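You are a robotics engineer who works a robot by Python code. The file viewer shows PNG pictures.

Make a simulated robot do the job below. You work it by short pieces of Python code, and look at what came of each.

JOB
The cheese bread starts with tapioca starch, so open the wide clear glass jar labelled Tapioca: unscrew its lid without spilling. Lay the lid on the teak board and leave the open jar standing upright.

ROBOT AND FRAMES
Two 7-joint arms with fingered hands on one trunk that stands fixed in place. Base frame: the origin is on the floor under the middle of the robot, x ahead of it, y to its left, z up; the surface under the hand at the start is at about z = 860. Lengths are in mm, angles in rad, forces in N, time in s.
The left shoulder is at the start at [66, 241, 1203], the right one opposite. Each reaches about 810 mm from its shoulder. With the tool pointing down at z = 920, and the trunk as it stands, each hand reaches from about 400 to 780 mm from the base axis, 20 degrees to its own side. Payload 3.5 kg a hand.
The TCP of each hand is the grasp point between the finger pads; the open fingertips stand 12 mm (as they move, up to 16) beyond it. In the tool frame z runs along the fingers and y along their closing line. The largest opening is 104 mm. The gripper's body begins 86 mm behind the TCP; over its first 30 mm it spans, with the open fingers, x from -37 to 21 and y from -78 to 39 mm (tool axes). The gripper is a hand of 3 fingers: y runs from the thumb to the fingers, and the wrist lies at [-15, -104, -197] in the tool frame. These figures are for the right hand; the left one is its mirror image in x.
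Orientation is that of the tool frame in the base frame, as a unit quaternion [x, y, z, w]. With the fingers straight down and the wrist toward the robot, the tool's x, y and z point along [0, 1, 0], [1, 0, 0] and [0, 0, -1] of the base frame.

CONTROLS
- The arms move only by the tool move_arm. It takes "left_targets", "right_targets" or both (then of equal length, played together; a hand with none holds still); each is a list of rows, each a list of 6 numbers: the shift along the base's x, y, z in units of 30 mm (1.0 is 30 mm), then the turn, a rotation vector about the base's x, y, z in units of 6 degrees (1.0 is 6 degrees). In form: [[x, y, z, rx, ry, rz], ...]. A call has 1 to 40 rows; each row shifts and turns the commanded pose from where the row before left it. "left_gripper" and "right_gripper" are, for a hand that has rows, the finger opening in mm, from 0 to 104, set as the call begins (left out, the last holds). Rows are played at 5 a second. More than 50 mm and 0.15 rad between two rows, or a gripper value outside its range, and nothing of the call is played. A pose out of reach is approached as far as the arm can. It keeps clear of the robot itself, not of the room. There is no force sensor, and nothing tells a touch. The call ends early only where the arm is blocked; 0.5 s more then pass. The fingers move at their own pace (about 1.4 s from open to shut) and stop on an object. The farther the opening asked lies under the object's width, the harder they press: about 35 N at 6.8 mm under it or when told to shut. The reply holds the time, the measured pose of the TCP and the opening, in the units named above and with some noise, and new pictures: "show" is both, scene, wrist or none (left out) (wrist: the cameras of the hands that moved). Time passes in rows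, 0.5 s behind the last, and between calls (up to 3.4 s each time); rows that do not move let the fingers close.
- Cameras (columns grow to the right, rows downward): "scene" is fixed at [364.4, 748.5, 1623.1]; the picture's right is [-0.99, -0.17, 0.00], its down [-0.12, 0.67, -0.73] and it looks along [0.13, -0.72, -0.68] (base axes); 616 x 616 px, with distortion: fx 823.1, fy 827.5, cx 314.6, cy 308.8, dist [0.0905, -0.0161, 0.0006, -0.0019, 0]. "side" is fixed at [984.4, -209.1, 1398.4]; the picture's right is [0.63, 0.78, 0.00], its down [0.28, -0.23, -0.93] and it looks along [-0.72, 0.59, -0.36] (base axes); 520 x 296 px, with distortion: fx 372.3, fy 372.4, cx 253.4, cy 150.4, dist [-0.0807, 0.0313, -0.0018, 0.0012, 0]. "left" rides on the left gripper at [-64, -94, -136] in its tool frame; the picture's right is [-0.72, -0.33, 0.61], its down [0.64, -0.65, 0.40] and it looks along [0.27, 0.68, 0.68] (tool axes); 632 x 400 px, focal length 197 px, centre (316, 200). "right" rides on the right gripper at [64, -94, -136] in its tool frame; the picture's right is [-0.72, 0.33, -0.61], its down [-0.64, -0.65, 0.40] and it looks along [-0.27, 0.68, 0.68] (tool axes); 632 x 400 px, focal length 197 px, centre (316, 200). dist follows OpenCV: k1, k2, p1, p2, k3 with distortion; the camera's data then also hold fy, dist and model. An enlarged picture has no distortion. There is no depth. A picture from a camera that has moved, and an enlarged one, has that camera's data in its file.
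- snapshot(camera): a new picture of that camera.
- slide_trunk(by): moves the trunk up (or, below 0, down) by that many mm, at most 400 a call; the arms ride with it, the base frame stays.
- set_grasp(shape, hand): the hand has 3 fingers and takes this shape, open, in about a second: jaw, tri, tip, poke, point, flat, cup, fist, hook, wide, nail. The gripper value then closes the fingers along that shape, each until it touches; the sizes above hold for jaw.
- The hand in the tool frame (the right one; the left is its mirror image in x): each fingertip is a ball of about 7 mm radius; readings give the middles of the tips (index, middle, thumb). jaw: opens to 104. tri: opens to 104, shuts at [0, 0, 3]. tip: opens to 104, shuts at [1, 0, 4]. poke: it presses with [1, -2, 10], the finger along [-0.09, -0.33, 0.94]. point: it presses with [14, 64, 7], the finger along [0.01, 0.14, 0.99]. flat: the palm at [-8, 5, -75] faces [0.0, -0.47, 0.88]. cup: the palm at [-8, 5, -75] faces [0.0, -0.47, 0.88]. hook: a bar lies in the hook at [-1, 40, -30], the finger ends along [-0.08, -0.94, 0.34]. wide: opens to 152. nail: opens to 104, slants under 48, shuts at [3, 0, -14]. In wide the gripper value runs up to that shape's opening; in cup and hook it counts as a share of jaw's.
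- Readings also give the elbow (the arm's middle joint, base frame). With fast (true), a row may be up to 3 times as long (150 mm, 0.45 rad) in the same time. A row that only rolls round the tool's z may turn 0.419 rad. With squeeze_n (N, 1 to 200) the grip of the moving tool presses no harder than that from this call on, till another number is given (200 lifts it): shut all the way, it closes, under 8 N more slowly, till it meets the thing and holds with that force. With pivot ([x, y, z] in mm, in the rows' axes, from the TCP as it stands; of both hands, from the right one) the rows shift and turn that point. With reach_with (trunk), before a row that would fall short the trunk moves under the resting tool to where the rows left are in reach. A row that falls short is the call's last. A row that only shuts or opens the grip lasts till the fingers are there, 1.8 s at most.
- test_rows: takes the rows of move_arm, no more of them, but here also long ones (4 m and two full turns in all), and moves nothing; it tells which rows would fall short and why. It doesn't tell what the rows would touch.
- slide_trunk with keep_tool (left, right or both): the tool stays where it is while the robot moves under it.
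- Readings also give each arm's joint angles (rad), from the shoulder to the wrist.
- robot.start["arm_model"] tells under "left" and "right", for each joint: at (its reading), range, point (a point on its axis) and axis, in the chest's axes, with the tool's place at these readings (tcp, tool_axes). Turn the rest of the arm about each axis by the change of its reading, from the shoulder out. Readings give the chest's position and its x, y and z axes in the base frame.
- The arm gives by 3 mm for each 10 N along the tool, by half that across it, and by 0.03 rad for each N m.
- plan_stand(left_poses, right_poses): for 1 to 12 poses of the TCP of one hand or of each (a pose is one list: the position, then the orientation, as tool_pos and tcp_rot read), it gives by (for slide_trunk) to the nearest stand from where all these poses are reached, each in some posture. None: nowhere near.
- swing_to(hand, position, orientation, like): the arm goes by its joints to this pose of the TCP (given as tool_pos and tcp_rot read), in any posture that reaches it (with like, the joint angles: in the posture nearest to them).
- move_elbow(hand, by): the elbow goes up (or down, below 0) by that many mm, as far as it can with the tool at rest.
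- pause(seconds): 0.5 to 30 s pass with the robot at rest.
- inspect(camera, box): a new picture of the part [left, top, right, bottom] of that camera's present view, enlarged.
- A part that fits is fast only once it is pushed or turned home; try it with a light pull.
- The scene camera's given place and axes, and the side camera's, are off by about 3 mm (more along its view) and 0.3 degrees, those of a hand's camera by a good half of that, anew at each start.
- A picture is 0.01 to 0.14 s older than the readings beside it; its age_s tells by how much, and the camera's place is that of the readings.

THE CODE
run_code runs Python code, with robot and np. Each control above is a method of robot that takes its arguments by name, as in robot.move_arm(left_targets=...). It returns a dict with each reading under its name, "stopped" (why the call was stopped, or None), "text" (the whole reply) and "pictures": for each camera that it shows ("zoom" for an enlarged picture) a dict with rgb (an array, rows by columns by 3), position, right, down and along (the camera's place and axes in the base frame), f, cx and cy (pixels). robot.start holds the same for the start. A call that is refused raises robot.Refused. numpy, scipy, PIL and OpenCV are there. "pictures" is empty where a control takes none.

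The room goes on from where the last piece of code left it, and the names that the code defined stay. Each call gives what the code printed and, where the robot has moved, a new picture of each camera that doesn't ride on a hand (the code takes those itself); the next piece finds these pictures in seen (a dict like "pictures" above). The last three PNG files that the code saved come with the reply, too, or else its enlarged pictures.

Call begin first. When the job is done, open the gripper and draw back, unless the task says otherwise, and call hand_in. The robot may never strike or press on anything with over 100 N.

Request:
begin()

```text
The code runs in /workdir/runs/start0.
time: 0.0
left_tool_pos: [322.5, 436.8, 1224.3]
left_tcp_rot: [0.707, 0.707, 0.0, 0.0]
left_grip_width: 103.6
left_shape: jaw
left_fingertips: [[-5.3, 58.4, 2.9], [11.3, 59.1, 4.2], [-0.6, -58.8, 2.2]]
left_joint angles: [0.108, 1.466, 1.019, 2.094, 1.679, -1.915, 0.463]
left_elbow: [82.3, 542.6, 1195.1]
right_tool_pos: [541.2, 17.0, 1158.7]
right_tcp_rot: [0.707, 0.707, 0.0, 0.0]
right_grip_width: 103.8
right_shape: jaw
right_fingertips: [[5.8, 57.9, 3.2], [-10.9, 58.4, 3.5], [-0.5, -58.9, 1.3]]
right_joint angles: [1.92, 0.138, -1.347, 1.468, -2.009, 1.674, -1.881]
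right_elbow: [359.2, -254.0, 1273.9]
trunk travel left (down, up): [-300.0, 454.0]
chest position: [46.3, 0.4, 1206.2]
chest axes: [[0.9919, -0.0002, -0.1273], [0.0002, 1.0, 0.0], [0.1273, 0.0, 0.9919]]
at 0 s; pictures: scene, side
```

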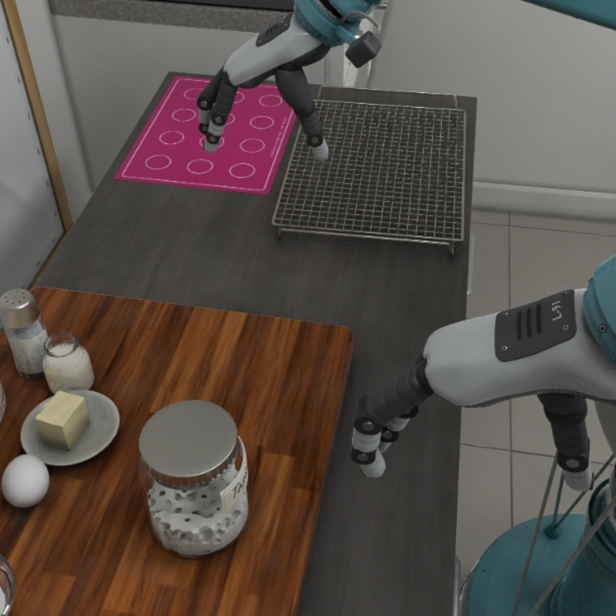

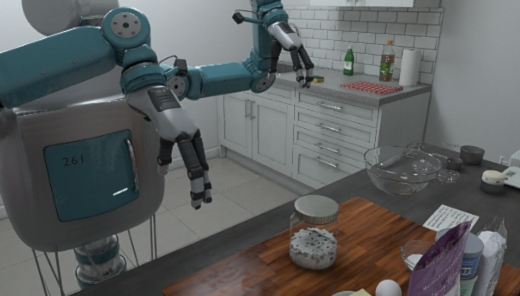

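```python
import numpy as np, cv2
from PIL import Image
print(robot.start.keys())
print(robot.start.get('arm_model'))
def save(p,name,scale=1):
    im=Image.fromarray(p['rgb'])
    if scale!=1: im=im.resize((int(im.width*scale),int(im.height*scale)),Image.LANCZOS)
    im.save(name)
r=robot.snapshot(camera='left'); pl=r['pictures']['left']; save(pl,'l.png',1.5)
r=robot.snapshot(camera='right'); pr=r['pictures']['right']; save(pr,'r.png',1.5)
print({k:v for k,v in pl.items() if k!='rgb'})
print({k:v for k,v in robot.start['pictures']['scene'].items() if k!='rgb'})
r=robot.inspect(camera='scene',box=[110,380,290,580]); z1=r['pictures']['zoom']; save(z1,'z.png')
print({k:v for k,v in z1.items() if k!='rgb'},z1['rgb'].shape)
```

```text
dict_keys(['stopped', 'text', 'time', 'left_tool_pos', 'left_tcp_rot', 'left_grip_width', 'left_shape', 'left_fingertips', 'left_joint angles', 'left_elbow', 'right_tool_pos', 'right_tcp_rot', 'right_grip_width', 'right_shape', 'right_fingertips', 'right_joint angles', 'right_elbow', 'trunk travel left (down, up)', 'chest position', 'chest axes', 'pictures', 'arm_model'])
{'left': {'at': [0.10856, 1.4666, 1.0191, 2.09387, 1.67883, -1.9155, 0.46216], 'range': [[-1.15192, 2.96706], [-0.40143, 2.56563], [-2.56563, 2.56563], [0.03491, 2.51327], [-2.86234, 2.86234], [-2.00713, 2.00713], [-3.00197, 3.00197]], 'point': [[20.0, 173.5, 0.0], [20.0, 240.5, 0.0], [21.0, 330.5, -9.3], [35.7, 543.0, -5.3], [74.8, 531.6, 79.0], [144.1, 452.1, 236.1], [182.5, 452.0, 196.8]], 'axis': [[0.0, -1.0, 0.0], [0.9941, 0.0, 0.1084], [-0.0113, -0.9946, 0.1033], [0.9031, -0.0545, -0.4259], [-0.3662, 0.4201, -0.8303], [-0.3203, -0.8947, -0.3114], [-0.6986, 0.001, 0.7155]], 'slides': [False, False, False, False, False, False, False], 'tcp': [272.8, 436.8, 53.8], 'tool_axes':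 [[0.0014, 1.0, 0.0], [0.9919, -0.0014, 0.1273], [0.1273, -0.0002, -0.9919]]}, 'right': {'at': [1.91916, 0.13823, -1.34827, 1.46852, -2.00818, 1.67429, -1.88181], 'range': [[-1.15192, 2.96706], [-0.40143, 2.56563], [-2.56563, 2.56563], [0.03491, 2.51327], [-2.86234, 2.86234], [-2.00713, 2.00713], [-3.00197, 3.00197]], 'point': [[20.0, -173.5, 0.0], [20.0, -240.5, 0.0], [104.2, -253.0, 30.6], [302.3, -254.3, 109.2], [341.7, -176.8, 143.7], [369.3, 2.5, 197.9], [407.7, 2.5, 158.6]], 'axis': [[0.0, -1.0, 0.0], [0.3413, 0.0, -0.94], [0.931, -0.1379, 0.338], [-0.3615, -0.2186, 0.9064], [0.1458, 0.9469, 0.2866], [-0.6811, 0.3062, -0.6651], [0.6986, -0.0002, -0.7155]], 'slides': [False, False, False, False, False, False, False], 'tcp': [498.0, 17.6, 15.6], 'tool_axes': [[0.0002, 1.0, 0.0], [0.9919, -0.0002, 0.1273], [0.1273, 0.0, -0.9919]]}}
{'position': array([ 228.7,  373. , 1360.8]), 'right': array([-0.3266, -0.7189, -0.6137]), 'down': array([-0.6529,  0.641 , -0.4034]), 'along': array([ 0.6834,  0.269 , -0.6788]), 'f': 196.6, 'cx': 316.0, 'cy': 200.0, 'age_s': 0.013}
{'position': array([ 364.4,  748.5, 1623.1]), 'right': array([-0.9852, -0.1711,  0.    ]), 'down': array([-0.1166,  0.6712, -0.732 ]), 'along': array([ 0.1253, -0.7212, -0.6813]), 'f': 823.1, 'cx': 314.6, 'cy': 308.8, 'fy': 827.5, 'dist': array([ 0.0905, -0.0161,  0.0006, -0.0019,  0.    ]), 'model': 'radial', 'age_s': 0.039}
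{'position': array([ 364.4,  748.5, 1623.1]), 'right': array([-0.9852, -0.1711,  0.    ]), 'down': array([-0.1166,  0.6712, -0.732 ]), 'along': array([ 0.1253, -0.7212, -0.6813]), 'f': 2575.9, 'cx': 663.5, 'cy': -220.0, 'age_s': 0.039} (616, 616, 3)
at 0 s; pictures: l.png, r.png, z.png
```

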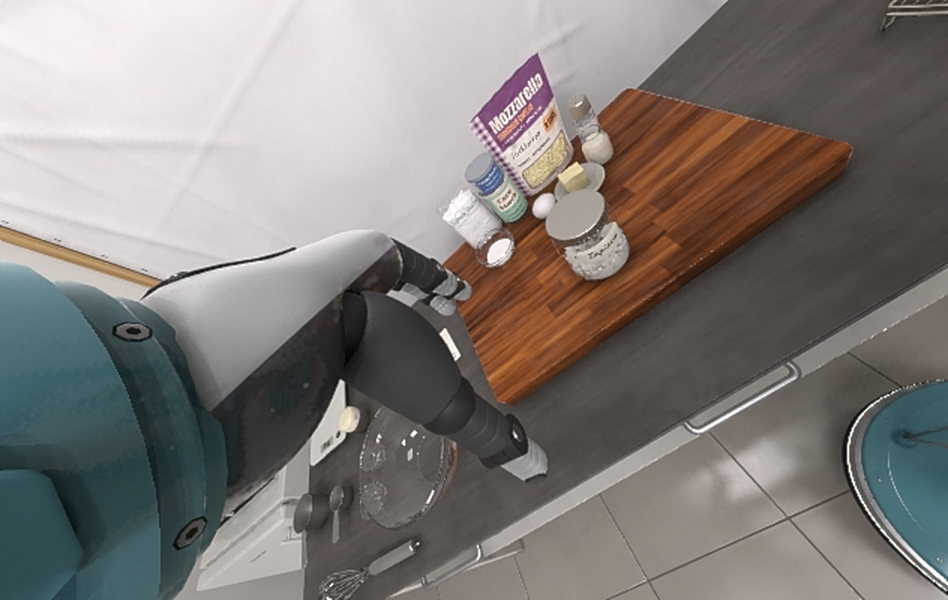

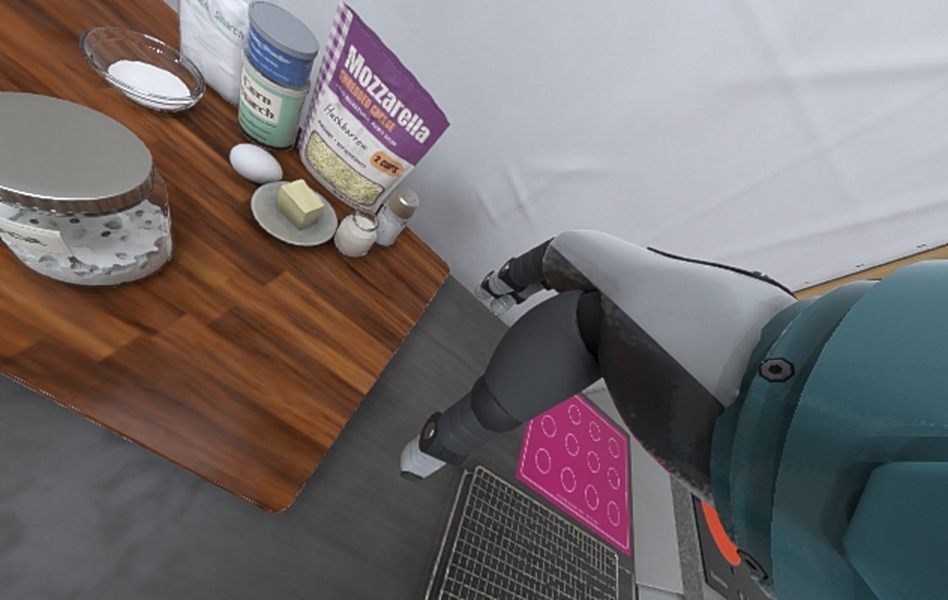

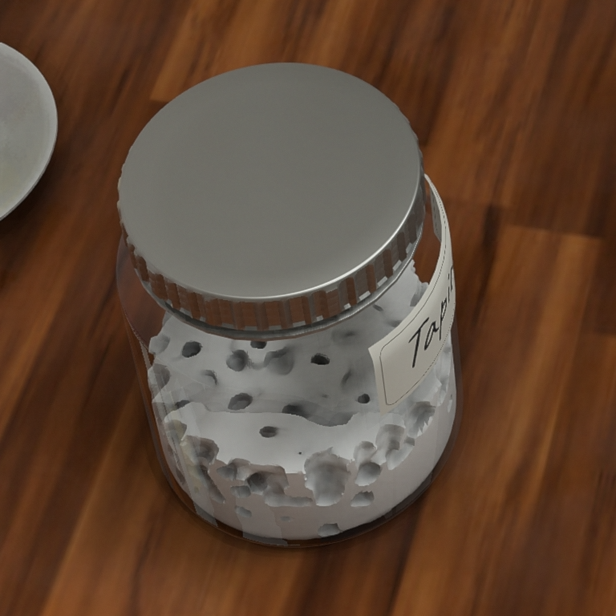

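```python
r=robot.inspect(camera='side',box=[270,185,365,280]); z2=r['pictures']['zoom']; save(z2,'z2.png')
print({k:v for k,v in z2.items() if k!='rgb'},z2['rgb'].shape)
r=robot.inspect(camera='left',box=[340,110,440,200]); z3=r['pictures']['zoom']; save(z3,'z3.png')
print({k:v for k,v in z3.items() if k!='rgb'},z3['rgb'].shape)
r=robot.inspect(camera='right',box=[0,40,180,220]); z4=r['pictures']['zoom']; save(z4,'z4.png')
print({k:v for k,v in z4.items() if k!='rgb'},z4['rgb'].shape)
```

```text
{'position': array([ 984.4, -209.1, 1398.4]), 'right': array([0.6309, 0.7758, 0.    ]), 'down': array([ 0.2807, -0.2282, -0.9323]), 'along': array([-0.7233,  0.5882, -0.3618]), 'f': 1130.2, 'cx': 62.6, 'cy': -105.2, 'age_s': 0.033} (295, 520, 3)
{'position': array([ 228.7,  373. , 1360.8]), 'right': array([-0.3266, -0.7189, -0.6137]), 'down': array([-0.6529,  0.641 , -0.4034]), 'along': array([ 0.6834,  0.269 , -0.6788]), 'f': 873.6, 'cx': -12.9, 'cy': 400.0, 'age_s': 0.013} (400, 632, 3)
{'position': array([ 447.5,   81.4, 1293.7]), 'right': array([ 0.3244, -0.7203,  0.6131]), 'down': array([-0.6544, -0.639 , -0.4044]), 'along': array([ 0.683 , -0.2701, -0.6787]), 'f': 436.8, 'cx': 702.2, 'cy': 355.6, 'age_s': 0.02} (400, 632, 3)
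at 0 s; pictures: z2.png, z3.png, z4.png
```

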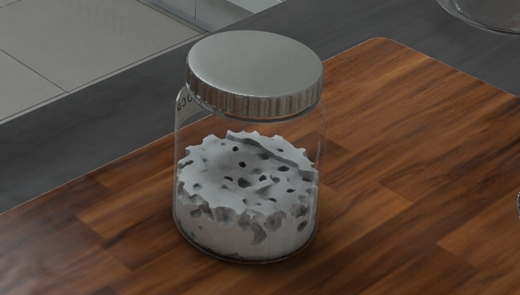

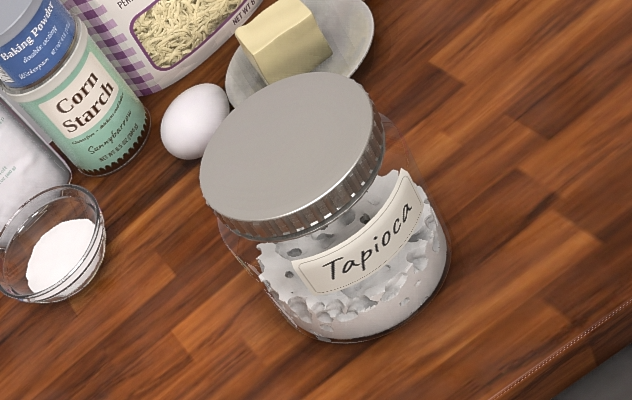

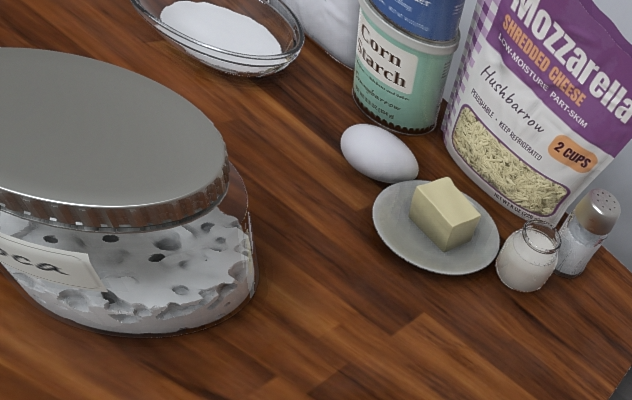

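```python
from scipy.optimize import least_squares
from scipy.spatial.transform import Rotation as Rot
def ray(p,u,v):
    x=(u-p['cx'])/p['f']; y=(v-p['cy'])/p.get('fy',p['f'])
    if 'dist' in p:
        K=np.array([[p['f'],0,p['cx']],[0,p.get('fy',p['f']),p['cy']],[0,0,1]])
        x,y=cv2.undistortPoints(np.array([[[u,v]]],float),K,np.array(p['dist']))[0,0]
    d=np.array(p['right'])*x+np.array(p['down'])*y+np.array(p['along'])
    return np.array(p['position'],float),d/np.linalg.norm(d)
def onz(p,u,v,z):
    o,d=ray(p,u,v); return o+d*(z-o[2])/d[2]
def proj(p,X):
    X=np.atleast_2d(X)-np.array(p['position'])
    c=np.stack([X@p['right'],X@p['down'],X@p['along']],1)
    x=c[:,0]/c[:,2]; y=c[:,1]/c[:,2]
    if 'dist' in p:
        k1,k2,p1,p2,k3=p['dist']; r2=x*x+y*y; f=1+k1*r2+k2*r2*r2+k3*r2**3
        x,y=x*f+2*p1*x*y+p2*(r2+2*x*x), y*f+p1*(r2+2*y*y)+2*p2*x*y
    return np.stack([x*p['f']+p['cx'],y*p.get('fy',p['f'])+p['cy']],1)
def tri(obs):
    A=np.zeros((3,3));b=np.zeros(3)
    for p,u,v in obs:
        o,d=ray(p,u,v);M=np.eye(3)-np.outer(d,d);A+=M;b+=M@o
    X=np.linalg.solve(A,b)
    return X,[np.round(proj(p,X)[0]-[u,v],1) for p,u,v in obs]
top={'z1':(z1,[(119,195),(135,140),(190,88),(280,63),(360,80),(410,125),(421,175),(400,232),(340,280),(260,298),(190,289),(140,252)]),
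'z2':(z2,[(187,60),(205,39),(250,30),(295,41),(322,68),(310,88),(265,97),(215,88)]),
'z3':(z3,[(201,175),(215,132),(260,88),(320,72),(360,87),(373,120),(355,165),(310,205),(260,222),(215,208)]),
'z4':(z4,[(0,47),(80,57),(160,88),(215,130),(226,162),(205,188),(120,206),(30,196)])}
def fitc(obs,x0):
    def res(q):
        out=[]
        for k,(p,pts) in obs.items():
            for u,v in pts:
                X=onz(p,u,v,q[2]); out.append(np.hypot(X[0]-q[0],X[1]-q[1])-q[3])
        return out
    s=least_squares(res,x0); return s.x,np.round(s.fun,1)
print(fitc(top,[550,250,1000,40]))
bot={'z1':(z1,[(165,475),(210,522),(290,546),(370,533),(430,492),(460,430)]),
'z2':(z2,[(178,230),(205,253),(250,264),(295,254),(316,232)]),
'z3':(z3,[(300,334),(345,343),(400,325),(440,288),(452,250)]),
'z4':(z4,[(50,318),(140,337),(210,326),(250,297)])}
print(fitc(bot,[550,250,880,40]))
sc=robot.start['pictures']['scene']; sd=robot.start['pictures']['side']
print('egg',tri([(sc,26,480),(z3,195,121),(z4,379,153)]))
print('corner',tri([(sc,351,328),(pl,851/1.5,145/1.5),(pr,280/1.5,513/1.5)]))
```

```text
(array([ 558.88165577,  301.93833681, 1026.31072554,   43.86854212]), array([-0.3, -1.1, -1.9, -2.2, -1.9, -0.4,  0.5,  1.5,  1.6,  0.8,  1.3,
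        0.4,  2.1,  1.3,  2.5, -0.7, -2.2, -1.8, -2. ,  0.6,  1.9,  2.7,
        3.1, -0.3, -2.4, -2.8, -3. , -1.9, -0. ,  0.7, -3.5, -2.7, -1.8,
        2.3,  4.6,  4.2,  1.3, -0.4]))
(array([559.37358202, 301.90967188, 905.28131075,  49.89142845]), array([-0.4, -0.2,  0.7,  2.2,  2.7,  1.1,  1.7,  1.5,  0.1, -2.5, -2.3,
        2.4, -0.7, -3.5, -3.5, -2.8, -1.1,  0.1,  1.9,  2.5]))
egg (array([740.71645182, 303.70177772, 920.96019657]), [array([-2.8, -0.7]), array([ 3.7, -0.2]), array([-2.9, -0.9])])
corner (array([448.15050683,  10.19766555, 902.016342  ]), [array([-1.5, -1.2]), array([3. , 0.2]), array([-0.6, -1.9])])
at 0 s; pictures: none, as the robot has not moved
```

```python
for n,(u,v,z) in {'plateL':(22,435,912),'plateR':(120,420,912),'plateFront':(60,466,912),'plateBack':(85,390,912),'butter':(60,408,940),'milk':(68,380,910),'salt':(35,365,905),'bowlrim':(14,580,935),'edge1':(301,610,902),'edge2':(35,288,902)}.items():
    print(n,onz(sc,u,v,z).round())
print('far corner',onz(pl,503/1.5,404/1.5,902).round(), onz(z2,385,38,902).round())
r=robot.set_grasp(shape='wide',hand='right'); print(r['text'])
r=robot.set_grasp(shape='tri',hand='left'); print(r['left_fingertips'],r['left_grip_width'])
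```

```text
plateL [771. 245. 912.]
plateR [676. 208. 912.]
plateFront [715. 277. 912.]
plateBack [729. 173. 912.]
butter [731. 224. 940.]
milk [755. 160. 910.]
salt [805. 140. 905.]
bowlrim [695. 414. 935.]
edge1 [440. 384. 902.]
edge2 [863.   8. 902.]
far corner [448. 594. 902.] [459. 598. 902.]
time: 0.9
left_tool_pos: [322.5, 436.9, 1224.3]
left_tcp_rot: [0.707, 0.707, 0.0, 0.0]
left_grip_width: 103.6
left_shape: jaw
left_fingertips: [[-5.3, 58.4, 2.9], [11.3, 59.1, 4.2], [-0.6, -58.8, 2.2]]
left_joint angles: [0.108, 1.466, 1.019, 2.094, 1.679, -1.916, 0.463]
left_elbow: [82.3, 542.6, 1195.1]
right_tool_pos: [541.2, 17.1, 1158.8]
right_tcp_rot: [0.707, 0.707, 0.0, 0.0]
right_grip_width: 150.1
right_shape: wide
right_fingertips: [[6.1, 80.9, -13.3], [-11.5, 81.7, -11.9], [0.0, -82.7, -14.2]]
right_joint angles: [1.92, 0.138, -1.347, 1.468, -2.009, 1.674, -1.881]
right_elbow: [359.3, -254.3, 1276.7]
trunk travel left (down, up): [-300.0, 454.0]
chest position: [46.3, 0.4, 1206.2]
chest axes: [[0.9919, 0.0, -0.1273], [0.0, 1.0, 0.0], [0.1273, 0.0, 0.9919]]
[[-8.8, 58.3, 3.5], [9.5, 58.2, 4.5], [-0.6, -58.8, 2.2]] 102.2
at 2 s; pictures: scene, side
```

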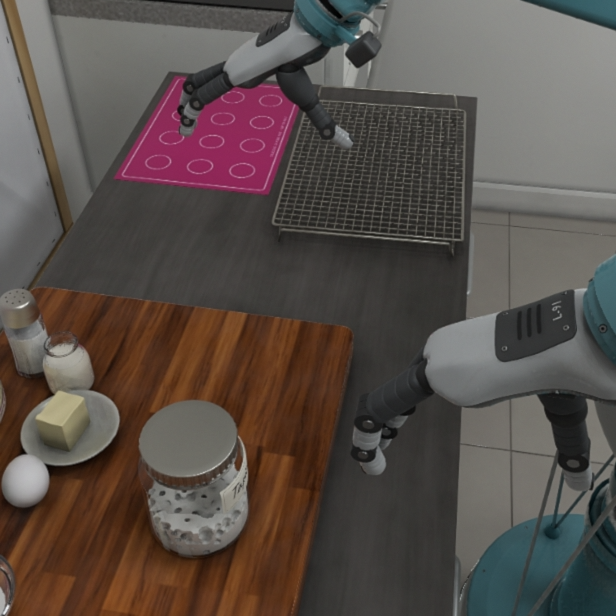

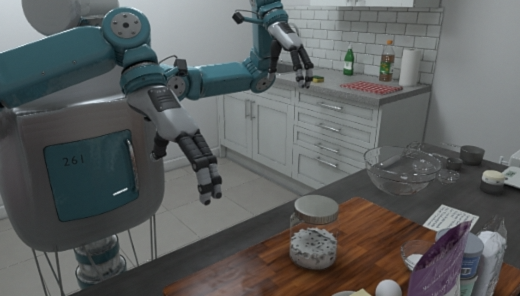

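```python
S=dict(r)
JAR=np.array([559.,302.])
def pose(h,s=None):
    s=s or S
    return np.array(s[h+'_tool_pos'],float),Rot.from_quat(s[h+'_tcp_rot'])
def rows_between(p0,R0,p1,R1,step=25,ang=6,n=None):
    d=np.array(p1)-p0; rv=(R1*R0.inv()).as_rotvec(degrees=True)
    if n is None: n=int(max(1,np.ceil(np.linalg.norm(d)/step),np.ceil(np.linalg.norm(rv)/ang)))
    return [list(map(float,np.r_[d/n/30,rv/n/6]))]*n
def Rside(az,tilt):
    a=np.radians(az);t=np.radians(tilt)
    z=np.array([np.cos(a)*np.cos(t),np.sin(a)*np.cos(t),-np.sin(t)])
    y=np.array([np.sin(a),-np.cos(a),0]); x=np.cross(y,z)
    return Rot.from_matrix(np.stack([x,y,z],1))
def Rdown(yaw):
    return Rot.from_euler('z',yaw,degrees=True)*Rot.from_quat([0.70710678,0.70710678,0,0])
AM=robot.start['arm_model']
def fk(h,q,s=None):
    s=s or S; m=AM[h]; R=np.eye(3); t=np.zeros(3); pts=[]
    for i in range(7):
        p=np.array(m['point'][i]); a=np.array(m['axis'][i]); a=a/np.linalg.norm(a)
        pts.append(R@p+t)
        Ri=Rot.from_rotvec(a*(q[i]-m['at'][i])).as_matrix()
        t=t+R@(p-Ri@p); R=R@Ri
    pts.append(R@np.array(m['tcp'])+t)
    C=np.array(s['chest axes']).T; c=np.array(s['chest position'])
    return np.array(pts)@C.T+c, C@R@np.array(m['tool_axes']).T
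print(fk('right',S['right_joint angles'])[0].round())
p0,R0=pose('right')
for az,tilt in [(60,15),(75,15),(90,15),(75,25)]:
    R1=Rside(az,tilt); g=np.r_[JAR,955]; zt=R1.as_matrix()[:,2]
    pre=g-zt*120
    rows=rows_between(p0,R0,pre+[0,0,80],R1,40,8)+rows_between(pre+[0,0,80],R1,pre,R1,40)+rows_between(pre,R1,g,R1,40)
    print(az,tilt,len(rows),robot.test_rows(right_targets=rows)['text'])
p0,R0=pose('left')
for sgn in (1,-1):
    g=np.r_[JAR,1021]
    rows=rows_between(p0,R0,g,Rdown(0),50)
    rows+= [[0,0,0,0,0,sgn*10/6]]*18
    print(sgn,len(rows),robot.test_rows(left_targets=rows)['text'])
```

```text
[[  66. -173. 1204.]
 [  66. -240. 1204.]
 [ 154. -253. 1223.]
 [ 360. -254. 1276.]
 [ 403. -176. 1306.]
 [ 438.    3. 1356.]
 [ 471.    3. 1312.]
 [ 542.   18. 1159.]]
60 15 16 right hand would fall short: row 13, 14, 15, 16 (row 13: joint 2, 5 at its end (1 is at the shoulder); short by 31.0 mm and 0.017 rad; no clear posture reaches the last pose from here; with reach_with the robot looks for a place from which the rows are in reach)
right fingertips at the last pose, as now bent (base frame): [[625.0, 252.0, 963.0], [624.0, 248.0, 946.0], [480.0, 332.0, 958.0]]
75 15 16 right hand would fall short: row 9, 10, 11, 12 (row 9: joint 5 at its end (1 is at the shoulder); short by 13.0 mm and 0.087 rad; another posture of the arm reaches the last pose; with reach_with the robot looks for a place from which the rows are in reach)
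right fingertips at the last pose, as now bent (base frame): [[636.0, 270.0, 963.0], [636.0, 266.0, 947.0], [475.0, 310.0, 958.0]]
90 15 15 every row is in reach
right fingertips at the last pose, as now bent (base frame): [[642.0, 290.0, 963.0], [643.0, 287.0, 947.0], [476.0, 288.0, 958.0]]
75 25 14 right hand would fall short: row 10, 11 (row 10: joint 5 at its end (1 is at the shoulder); short by 16.0 mm and 0.0 rad; another posture of the arm reaches the last pose; with reach_with the robot looks for a place from which the rows are in reach)
right fingertips at the last pose, as now bent (base frame): [[637.0, 272.0, 966.0], [636.0, 265.0, 950.0], [475.0, 311.0, 961.0]]
1 25 left hand would fall short: row 16, 17, 18, 19, 20, 21, 22, 23, 24, 25 (row 16: joint 1, 2 at its end (1 is at the shoulder); short by 2.0 mm and 0.105 rad; no clear posture reaches the last pose from here; it does with the tool turned by [0.0, -0.524, 0.0] rad about the base axes; with reach_with the robot looks for a place from which the rows are in reach)
left fingertips at the last pose, as now bent (base frame): [[502.0, 311.0, 1019.0], [501.0, 293.0, 1018.0], [619.0, 302.0, 1020.0]]
-1 25 left hand would fall short: row 18, 19, 20, 21, 22, 23, 24, 25 (row 18: joint 1, 2 at its end (1 is at the shoulder); short by 1.0 mm and 0.07 rad; no clear posture reaches the last pose from here; it does with the tool turned by [0.0, -0.524, 0.0] rad about the base axes; with reach_with the robot looks for a place from which the rows are in reach)
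left fingertips at the last pose, as now bent (base frame): [[502.0, 311.0, 1019.0], [501.0, 293.0, 1018.0], [619.0, 302.0, 1020.0]]
at 2 s; pictures: scene, side
```

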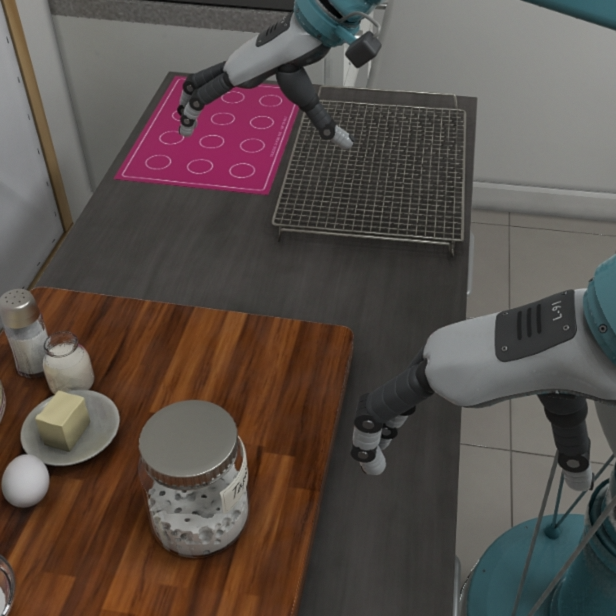

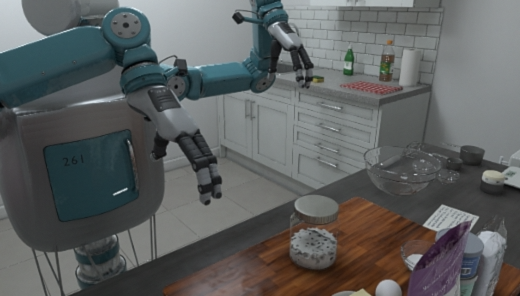

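```python
p0,R0=pose('right')
for az,tilt in [(85,15),(90,15),(90,20),(95,18)]:
    R1=Rside(az,tilt); g=np.r_[JAR,953]; zt=R1.as_matrix()[:,2]
    pre=g-zt*110
    rows=rows_between(p0,R0,pre+[0,0,90],R1,40,8)+rows_between(pre+[0,0,90],R1,pre,R1,40)+rows_between(pre,R1,g,R1,40)
    n=len(rows)
    rows+=rows_between(g,R1,g+[0,50,0],R1,10)
    print(az,tilt,n,robot.test_rows(right_targets=rows)['text'].split('\n')[0])
def upd(r):
    global S
    S={**S,**r}
    return r
def brief(r,hs=('left','right')):
    print('t',r['time'],'stopped',r['stopped'])
    for h in hs:
        print(h,r[h+'_tool_pos'],r[h+'_tcp_rot'],'w',r[h+'_grip_width'],'q',r[h+'_joint angles'],'elbow',r[h+'_elbow'],'tips',r[h+'_fingertips'])
CMD={h:pose(h) for h in('left','right')}
def goto(h,p,R=None,step=25,ang=6,grip=None,n=None,hold=0,frommeas=False,**kw):
    p0,R0=pose(h) if frommeas else CMD[h]
    R=R0 if R is None else R
    rows=rows_between(p0,R0,p,R,step,ang,n)+[[0]*6]*hold
    a={h+'_targets':rows,**kw}
    if grip is not None: a[h+'_gripper']=grip
    r=upd(robot.move_arm(**a)); CMD[h]=(np.array(p,float),R)
    pm,Rm=pose(h)
    print(h,'err',(pm-p).round(1),(Rm*R.inv()).as_rotvec(degrees=True).round(1),'w',r[h+'_grip_width'],'stopped',r['stopped'])
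    first=r['text'].split('\n')[0]
    if not first.startswith('time'): print(first)
    return r
```

```text
85 15 16 right hand would fall short: row 14, 15, 16, 17, 18, 19, 20, 21 (row 14: the arm would meet the robot's body; short by 4.0 mm and 0.0 rad; the last pose is in reach with the trunk moved by -150.0 mm; with reach_with the robot looks for a place from which the rows are in reach)
90 15 16 right hand would fall short: row 17, 18, 19, 20, 21 (row 17: joint 2, 5 at its end (1 is at the shoulder); short by 3.0 mm and 0.0 rad; the last pose is in reach with the trunk moved by -150.0 mm; with reach_with the robot looks for a place from which the rows are in reach)
90 20 15 right hand would fall short: row 17, 18, 19, 20 (row 17: joint 2, 5 at its end (1 is at the shoulder); short by 10.0 mm and 0.0 rad; the last pose is in reach with the trunk moved by -150.0 mm; with reach_with the robot looks for a place from which the rows are in reach)
95 18 16 right hand would fall short: row 18, 19, 20, 21 (row 18: joint 2 at its end (1 is at the shoulder); short by 10.0 mm and 0.0 rad; the last pose is in reach with the trunk moved by -150.0 mm; with reach_with the robot looks for a place from which the rows are in reach)
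at 2 s; pictures: scene, side
```

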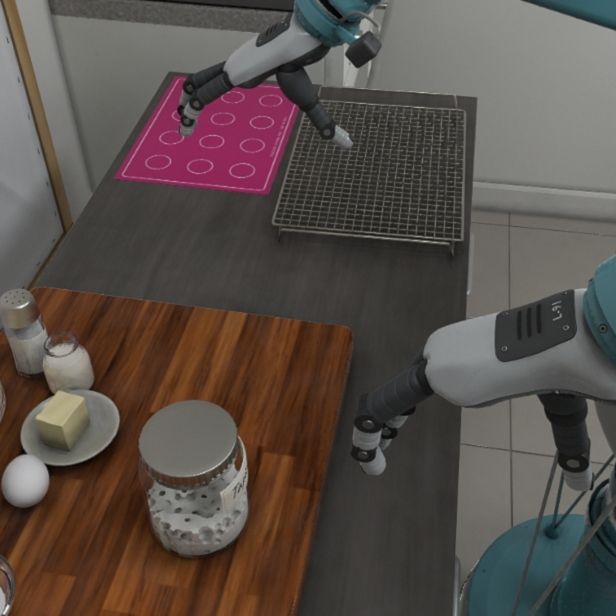

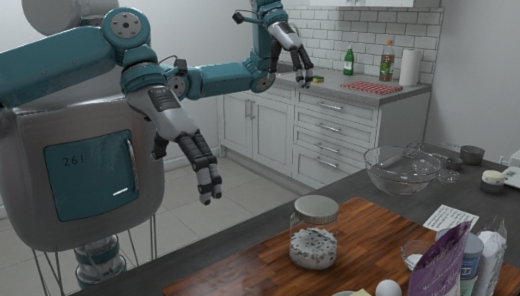

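```python
rng=np.random.default_rng(0)
def ik(h,p,R,dz=0,q0=None,tries=25,wm=0.02):
    m=AM[h]; lo,hi=np.array(m['range']).T; s=dict(S); s['chest position']=np.array(S['chest position'])+[0,0,dz]
    mid=(lo+hi)/2; half=(hi-lo)/2
    def res(q,w):
        P,Rm=fk(h,q,s)
        return np.r_[(P[-1]-p)/100,(Rot.from_matrix(Rm)*R.inv()).as_rotvec(),w*((q-mid)/half)**3]
    out=[]
    for t in range(tries):
        q=rng.uniform(lo,hi) if q0 is None else np.clip(q0,lo+1e-3,hi-1e-3)
        a=least_squares(res,q,bounds=(lo,hi),args=(wm,),max_nfev=60)
        if np.linalg.norm(a.fun[:6])<0.01 and not any(np.abs(a.x-o[0]).max()<0.3 for o in out):
            P,_=fk(h,a.x,s); out.append((a.x,np.min(np.minimum(a.x-lo,hi-a.x)),P[3].round(),P[5].round()))
        if q0 is not None: break
    return out
for dz in (0,-80):
  for az in (80,90):
    print(dz,az)
    for o in ik('right',np.r_[JAR+[0,8],953],Rside(az,18),dz,tries=10): print('  ',o[0].round(2),round(o[1],2),o[2],o[3])
print(robot.plan_stand(right_poses=[list(np.r_[JAR+[0,20],950])+list(Rside(90,18).as_quat())],left_poses=[list(np.r_[JAR,1021])+list(Rdown(y).as_quat()) for y in (-70,0,60)])['text'])
```

```text
0 80
   [ 1.08 -0.38 -1.36  0.77  2.77  0.43 -0.45] 0.02 [ 288. -101. 1052.] [423. 139. 999.]
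   [ 1.35 -0.4  -1.93  0.77 -0.24 -0.51 -3.  ] 0.0 [ 314.  -98. 1103.] [423. 138. 999.]
0 90
   [ 1.39 -0.4  -2.01  0.68 -0.58 -0.27 -2.62] 0.01 [ 318. -100. 1110.] [455. 118. 999.]
   [ 1.05 -0.39 -1.17  0.68  0.18 -0.17  1.93] 0.01 [ 288. -101. 1051.] [ 455.  118. 1000.]
   [ 1.03 -0.4  -1.1   0.68 -2.85  0.17 -1.42] 0.0 [ 284.  -99. 1047.] [ 455.  117. 1000.]
-80 80
   [ 1.14 -0.34 -1.22  1.01 -0.08 -0.61  2.32] 0.06 [ 304. -114.  985.] [ 423.  139. 1000.]
-80 90
   [ 1.2  -0.3  -1.25  0.95  0.28 -0.4   2.04] 0.11 [ 317. -126.  998.] [ 455.  118. 1000.]
   [ 1.19 -0.3  -1.22  0.95 -2.85  0.4  -1.15] 0.01 [ 316. -125.  996.] [ 455.  118. 1000.]
by: -300.0
at 2 s; pictures: scene, side
```

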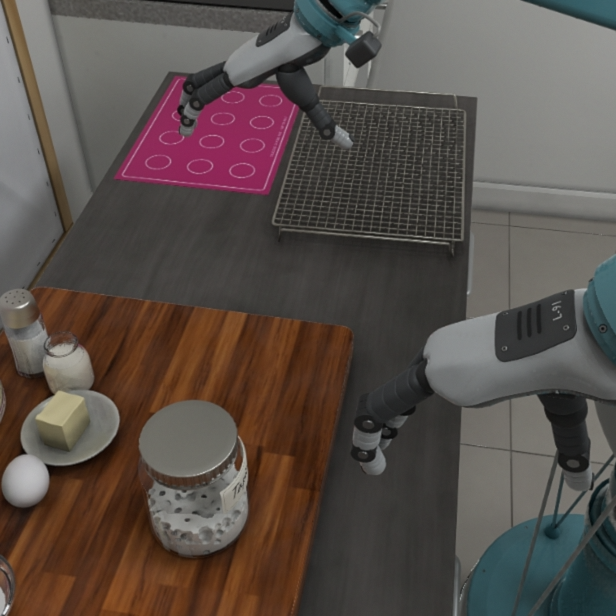

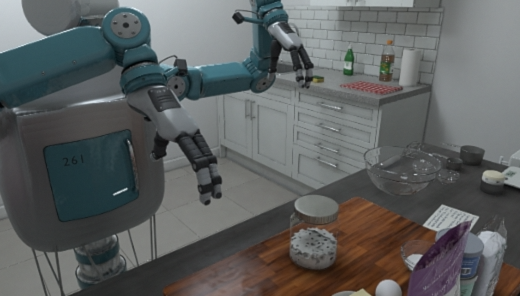

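```python
print('counter edge',onz(sc,467,250,860).round(),onz(sc,456,560,860).round())
r=upd(robot.slide_trunk(by=-90,keep_tool='both')); print(r['text'])
CMD={h:pose(h) for h in('left','right')}
p0,R0=pose('right')
for az,tilt in [(85,18),(90,18),(95,18)]:
    R1=Rside(az,tilt); g=np.r_[JAR,953]; zt=R1.as_matrix()[:,2]
    pre=g-zt*110
    rows=rows_between(p0,R0,pre+[0,0,90],R1,40,8)+rows_between(pre+[0,0,90],R1,pre,R1,40)+rows_between(pre,R1,g,R1,40)
    n=len(rows)
    rows+=rows_between(g,R1,g+[0,50,0],R1,10)
    print(az,tilt,n,robot.test_rows(right_targets=rows)['text'].split('\n')[0])
p0,R0=pose('left')
for sgn in (1,-1):
    g=np.r_[JAR,1021]
    rows=rows_between(p0,R0,g,Rdown(0),50);n=len(rows)
    rows+= [[0,0,0,0,0,sgn*10/6]]*18
    print(sgn,n,robot.test_rows(left_targets=rows)['text'].split('\n')[0])
```

```text
counter edge [ 306. -222.  860.] [299. 284. 860.]
time: 3.9
left_tool_pos: [323.1, 435.9, 1226.0]
left_tcp_rot: [0.707, 0.707, 0.0, 0.0]
left_grip_width: 102.1
left_shape: tri
left_fingertips: [[-8.8, 58.3, 3.5], [9.5, 58.2, 4.5], [-0.6, -58.8, 2.2]]
left_joint angles: [0.241, 1.714, 1.124, 1.847, 1.843, -2.012, 0.45]
left_elbow: [103.2, 532.7, 1178.3]
right_tool_pos: [540.1, 17.7, 1158.6]
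right_tcp_rot: [0.707, 0.707, 0.0, 0.0]
right_grip_width: 151.9
right_shape: wide
right_fingertips: [[5.8, 82.6, -14.2], [-11.2, 83.5, -12.9], [0.0, -83.3, -14.8]]
right_joint angles: [2.166, 0.091, -1.227, 1.375, -1.901, 1.82, -1.944]
right_elbow: [372.8, -240.3, 1232.1]
trunk travel left (down, up): [-210.0, 544.0]
chest position: [76.3, 1.4, 1115.4]
chest axes: [[0.9775, 0.0, -0.2112], [0.0, 1.0, 0.0], [0.2112, 0.0, 0.9775]]
85 18 16 right hand would fall short: row 13, 14, 15, 16, 17, 18, 21 (row 13: joint 5 at its end (1 is at the shoulder); short by 26.0 mm and 0.0 rad; another posture of the arm reaches the last pose; with reach_with the robot looks for a place from which the rows are in reach)
90 18 15 right hand would fall short: row 15, 16, 20 (row 15: joint 5 at its end (1 is at the shoulder); short by 29.0 mm and 0.0 rad; another posture of the arm reaches the last pose; with reach_with the robot looks for a place from which the rows are in reach)
95 18 16 every row is in reach
1 7 left hand would fall short: row 17, 18, 19, 20, 21, 22, 23, 24, 25 (row 17: joint 2, 6 at its end (1 is at the shoulder); short by 2.0 mm and 0.087 rad; no clear posture reaches the last pose from here; it does with the tool turned by [0.0, -0.262, 0.0] rad about the base axes; with reach_with the robot looks for a place from which the rows are in reach)
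-1 7 left hand would fall short: row 21, 22, 23, 24, 25 (row 21: joint 1, 2, 6 at its end (1 is at the shoulder); short by 2.0 mm and 0.209 rad; no clear posture reaches the last pose from here; it does with the tool turned by [0.0, -0.262, 0.0] rad about the base axes; with reach_with the robot looks for a place from which the rows are in reach)
at 4 s; pictures: scene, side
```

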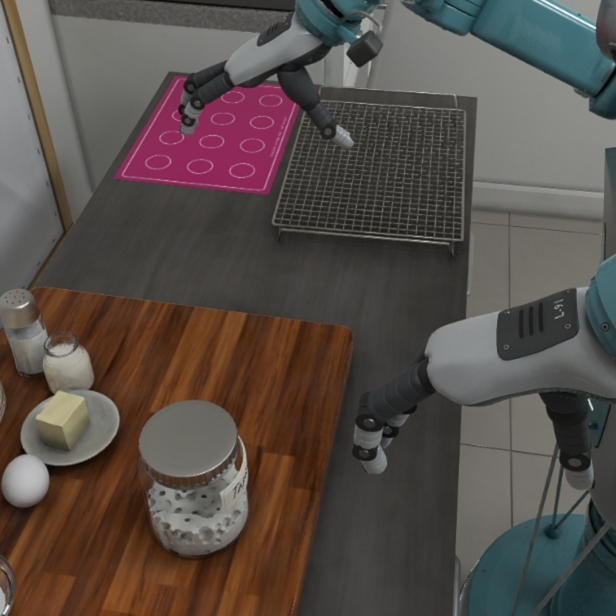

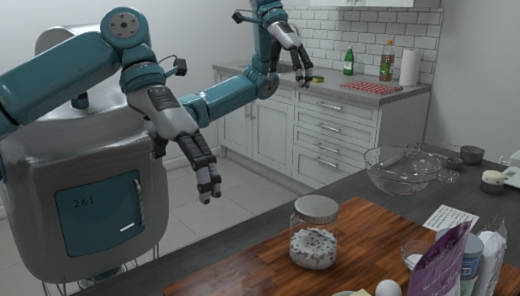

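```python
p0,R0=pose('right')
for az,tilt in [(95,18),(100,18),(105,18),(100,22)]:
    R1=Rside(az,tilt); g=np.r_[JAR,953]; zt=R1.as_matrix()[:,2]
    pre=g-zt*110
    rows=rows_between(p0,R0,pre+[0,0,90],R1,40,8)+rows_between(pre+[0,0,90],R1,pre,R1,40)+rows_between(pre,R1,g,R1,20)
    n=len(rows)
    rows+=rows_between(g,R1,g+[0,50,0],R1,10)
    print(az,tilt,n,robot.test_rows(right_targets=rows)['text'].split('\n')[0])
    for o in ik('right',g+[0,8,0],R1,0,tries=10): print('  ',o[0].round(2),round(o[1],2),o[2],o[3])
```

```text
95 18 19 every row is in reach
   [ 1.27 -0.24 -1.24  1.1  -2.73  0.44 -1.25] 0.13 [ 351. -142.  979.] [ 472.  109. 1000.]
   [ 1.29 -0.23 -1.27  1.1   0.4  -0.43  1.95] 0.17 [ 353. -144.  983.] [ 472.  109. 1000.]
100 18 19 every row is in reach
   [ 1.36 -0.22 -1.34  1.03  0.7  -0.32  1.74] 0.18 [ 362. -146.  999.] [ 490.  103. 1000.]
   [ 1.82 -0.28 -2.09  1.03 -0.53 -0.23 -2.42] 0.12 [ 379. -131. 1107.] [490. 102. 999.]
   [ 1.35 -0.22 -1.32  1.03 -2.43  0.33 -1.44] 0.18 [ 360. -146.  997.] [ 490.  102. 1000.]
105 18 19 right hand would fall short: row 24 (row 24: joint 2 at its end (1 is at the shoulder); short by 7.0 mm and 0.0 rad; the last pose is in reach with the trunk moved by -100.0 mm; with reach_with the robot looks for a place from which the rows are in reach)
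   [ 1.44 -0.22 -1.43  0.94  1.26 -0.22  1.29] 0.18 [ 368. -145. 1018.] [ 508.   97. 1000.]
   [ 1.5  -0.22 -1.54  0.94 -1.85  0.16 -1.75] 0.18 [ 373. -146. 1032.] [ 508.   97. 1000.]
   [ 1.7  -0.25 -1.91  0.94 -1.19 -0.05 -2.01] 0.15 [ 380. -138. 1079.] [508.  97. 999.]
100 22 18 every row is in reach
   [ 1.41 -0.22 -1.36  1.04  0.73 -0.38  1.73] 0.18 [ 366. -145. 1011.] [ 489.  106. 1013.]
   [ 1.92 -0.33 -2.2   1.04  2.68  0.22  0.78] 0.07 [ 373. -119. 1131.] [ 489.  106. 1013.]
   [ 1.43 -0.22 -1.4   1.04 -2.41  0.37 -1.37] 0.18 [ 368. -146. 1016.] [ 489.  106. 1013.]
   [ 1.9  -0.32 -2.17  1.04 -0.41 -0.21 -2.45] 0.08 [ 375. -122. 1128.] [ 489.  106. 1013.]
at 4 s; pictures: scene, side
```

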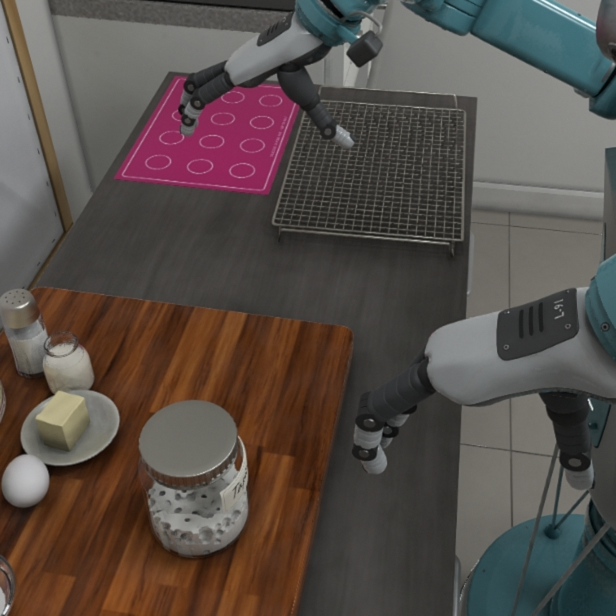

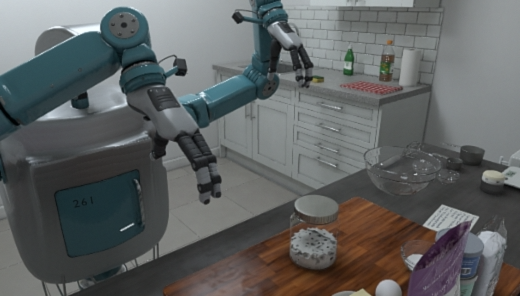

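```python
RS=Rside(96,18); zt=RS.as_matrix()[:,2]; g=np.r_[JAR,953]; pre=g-zt*115
print(pre)
r=goto('right',pre+[0,0,80],RS,step=20,ang=4,show='wrist'); brief(r,['right'])
save(r['pictures']['right'],'r.png',1.5); pr2=r['pictures']['right']
```

```text
[570.43243475 193.22764914 988.53695435]
right err [ 2.8 -0.2  1.1] [-0.  -0.2  0. ] w 151.9 stopped None
t 8.1 stopped None
right [573.2, 193.0, 1069.6] [0.541, 0.602, 0.394, -0.436] w 151.9 q [1.421, 0.12, -1.105, 1.538, -2.363, 0.677, -1.389] elbow [382.0, -249.3, 1024.2] tips [[5.8, 82.6, -14.2], [-11.2, 83.5, -12.9], [0.0, -83.3, -14.8]]
at 8 s; pictures: scene, side, r.png
```

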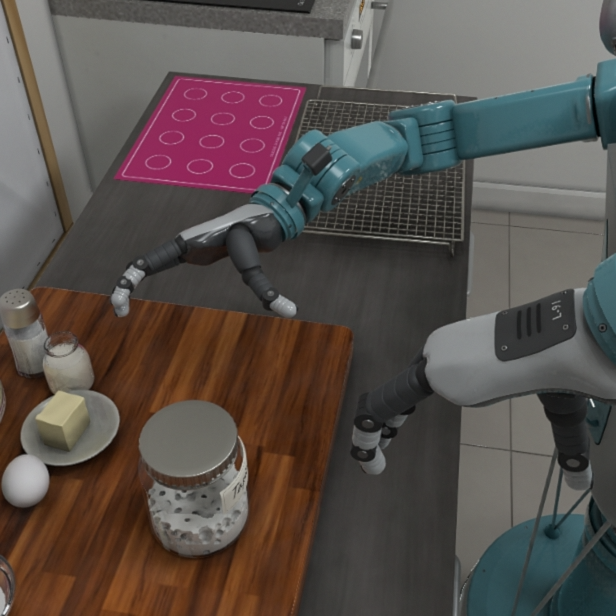

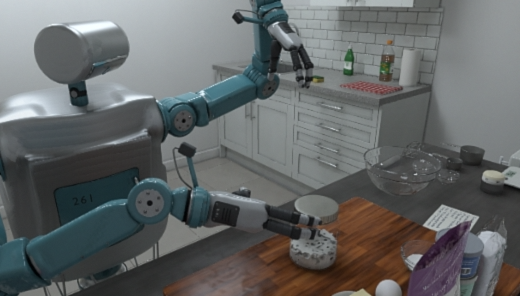

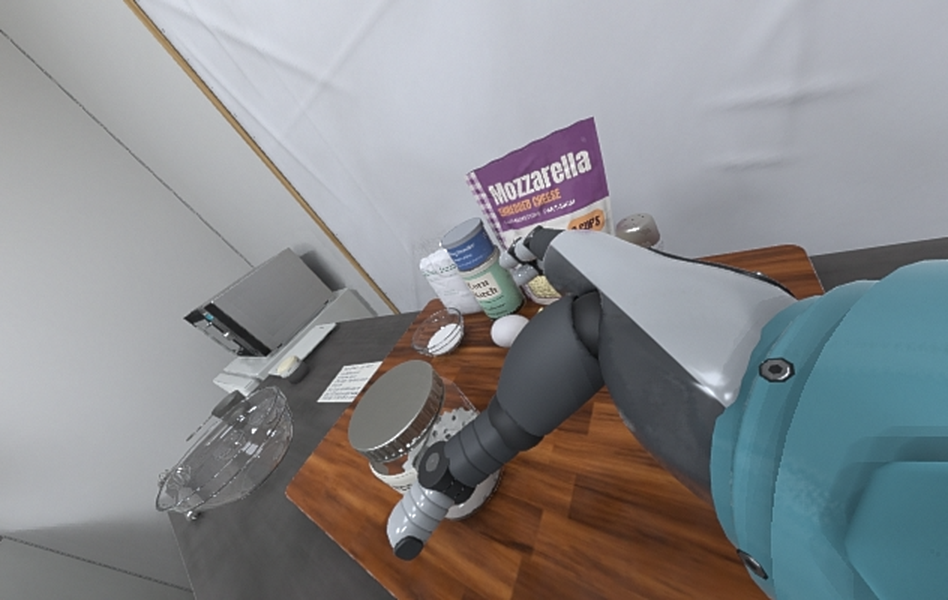

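```python
r=upd(robot.move_elbow(hand='right',by=40)); brief(r,['right'])
r=goto('right',pre,RS,step=12,show='wrist',frommeas=True); brief(r,['right'])
pr3=r['pictures']['right']
def circ(c,z,rad,n=72):
    a=np.linspace(0,2*np.pi,n); return np.stack([c[0]+rad*np.cos(a),c[1]+rad*np.sin(a),np.full(n,z)],1)
def overlay(p,curves,name,scale=2):
    im=cv2.resize(p['rgb'],None,fx=scale,fy=scale,interpolation=cv2.INTER_CUBIC).copy()
    for C in curves:
        for u,v in proj(p,C): cv2.circle(im,(int(round((u+.5)*scale-.5)),int(round((v+.5)*scale-.5))),1,(0,255,0),-1)
    Image.fromarray(im).save(name)
uv=proj(pr3,np.r_[JAR,975])[0]; print(uv)
z5=robot.inspect(camera='right',box=[int(uv[0]-110),int(uv[1]-75),int(uv[0]+110),int(uv[1]+75)])['pictures']['zoom']
overlay(z5,[circ(JAR,1026,44),circ(JAR,1010,44),circ(JAR,905,51)],'o.png')
```

```text
t 8.8 stopped None
right [572.0, 192.6, 1068.4] [0.541, 0.599, 0.395, -0.438] w 151.9 q [1.56, 0.175, -1.292, 1.541, -2.377, 0.56, -1.18] elbow [389.8, -267.1, 1055.7] tips [[5.8, 82.6, -14.2], [-11.2, 83.5, -12.9], [0.0, -83.3, -14.8]]
right err [ 1.3 -0.   0.5] [-0.2  0.   0. ] w 151.9 stopped None
t 10.7 stopped None
right [571.7, 193.2, 989.0] [0.542, 0.602, 0.392, -0.436] w 151.9 q [1.386, 0.169, -1.316, 1.504, -2.532, 0.469, -1.194] elbow [377.0, -264.4, 1005.8] tips [[5.8, 82.6, -14.2], [-11.2, 83.5, -12.9], [0.0, -83.3, -14.8]]
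[244.59441607 252.75346317]
at 11 s; pictures: scene, side, o.png
```

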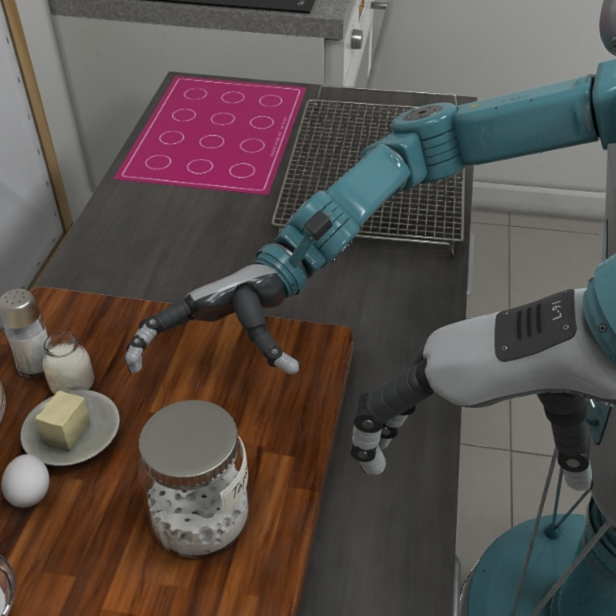

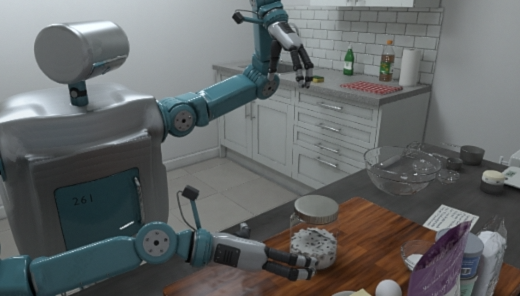

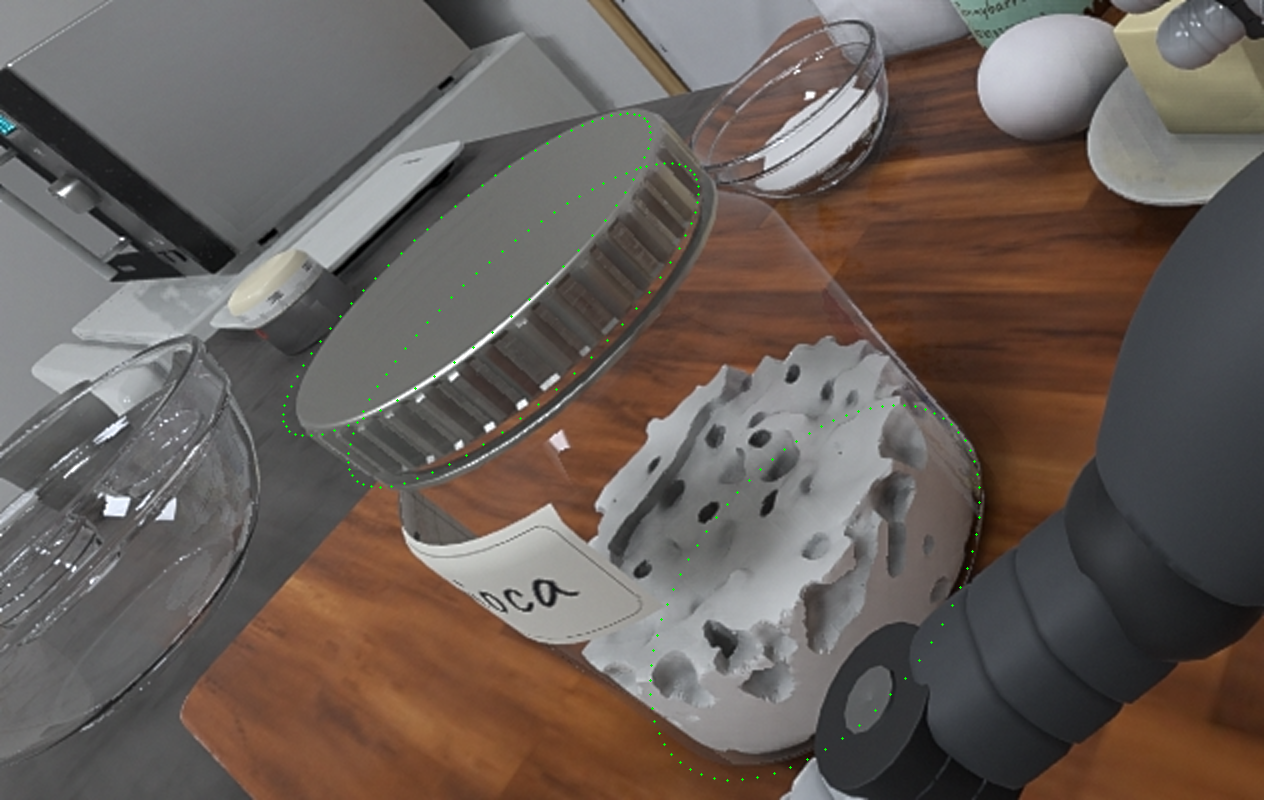

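```python
JAR=np.array([560.,302.])
r=upd(robot.move_elbow(hand='right',by=30))
g=np.r_[JAR+4*np.array([np.cos(np.radians(96)),np.sin(np.radians(96))]),946]
p0,R0=pose('right')
print(robot.test_rows(right_targets=rows_between(p0,R0,g,RS,10))['text'])
r=goto('right',g-zt*45,RS,step=10,frommeas=True); brief(r,['right'])
r=goto('right',g,RS,step=6,show='wrist'); brief(r,['right'])
save(r['pictures']['right'],'r.png',1.5)
z6=robot.inspect(camera='scene',box=[70,340,350,600])['pictures']['zoom']; save(z6,'z.png')
z7=robot.inspect(camera='side',box=[200,180,380,285])['pictures']['zoom']; save(z7,'z2.png',1.5)
```

```text
every row is in reach
right fingertips at the last pose, as now bent (base frame): [[641.0, 303.0, 956.0], [642.0, 299.0, 940.0], [476.0, 283.0, 951.0]]
right err [-1.  -0.3  0.1] [ 0.2 -0.1  0. ] w 151.9 stopped None
t 13.7 stopped None
right [563.1, 263.1, 960.0] [0.54, 0.601, 0.395, -0.437] w 151.9 q [1.412, -0.045, -1.449, 1.264, -2.756, 0.379, -0.934] elbow [375.6, -199.6, 1012.8] tips [[5.8, 82.6, -14.2], [-11.2, 83.5, -12.9], [0.0, -83.3, -14.8]]
right err [-1.5 -0.6  0.2] [ 0.2 -0.1  0.2] w 151.9 stopped None
t 15.7 stopped None
right [558.1, 305.4, 946.2] [0.54, 0.602, 0.394, -0.438] w 151.9 q [1.377, -0.201, -1.442, 1.075, -2.798, 0.34, -0.946] elbow [364.8, -155.2, 1006.3] tips [[5.8, 82.6, -14.2], [-11.2, 83.5, -12.9], [0.0, -83.3, -14.8]]
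at 16 s; pictures: scene, side, r.png, z.png, z2.png
```

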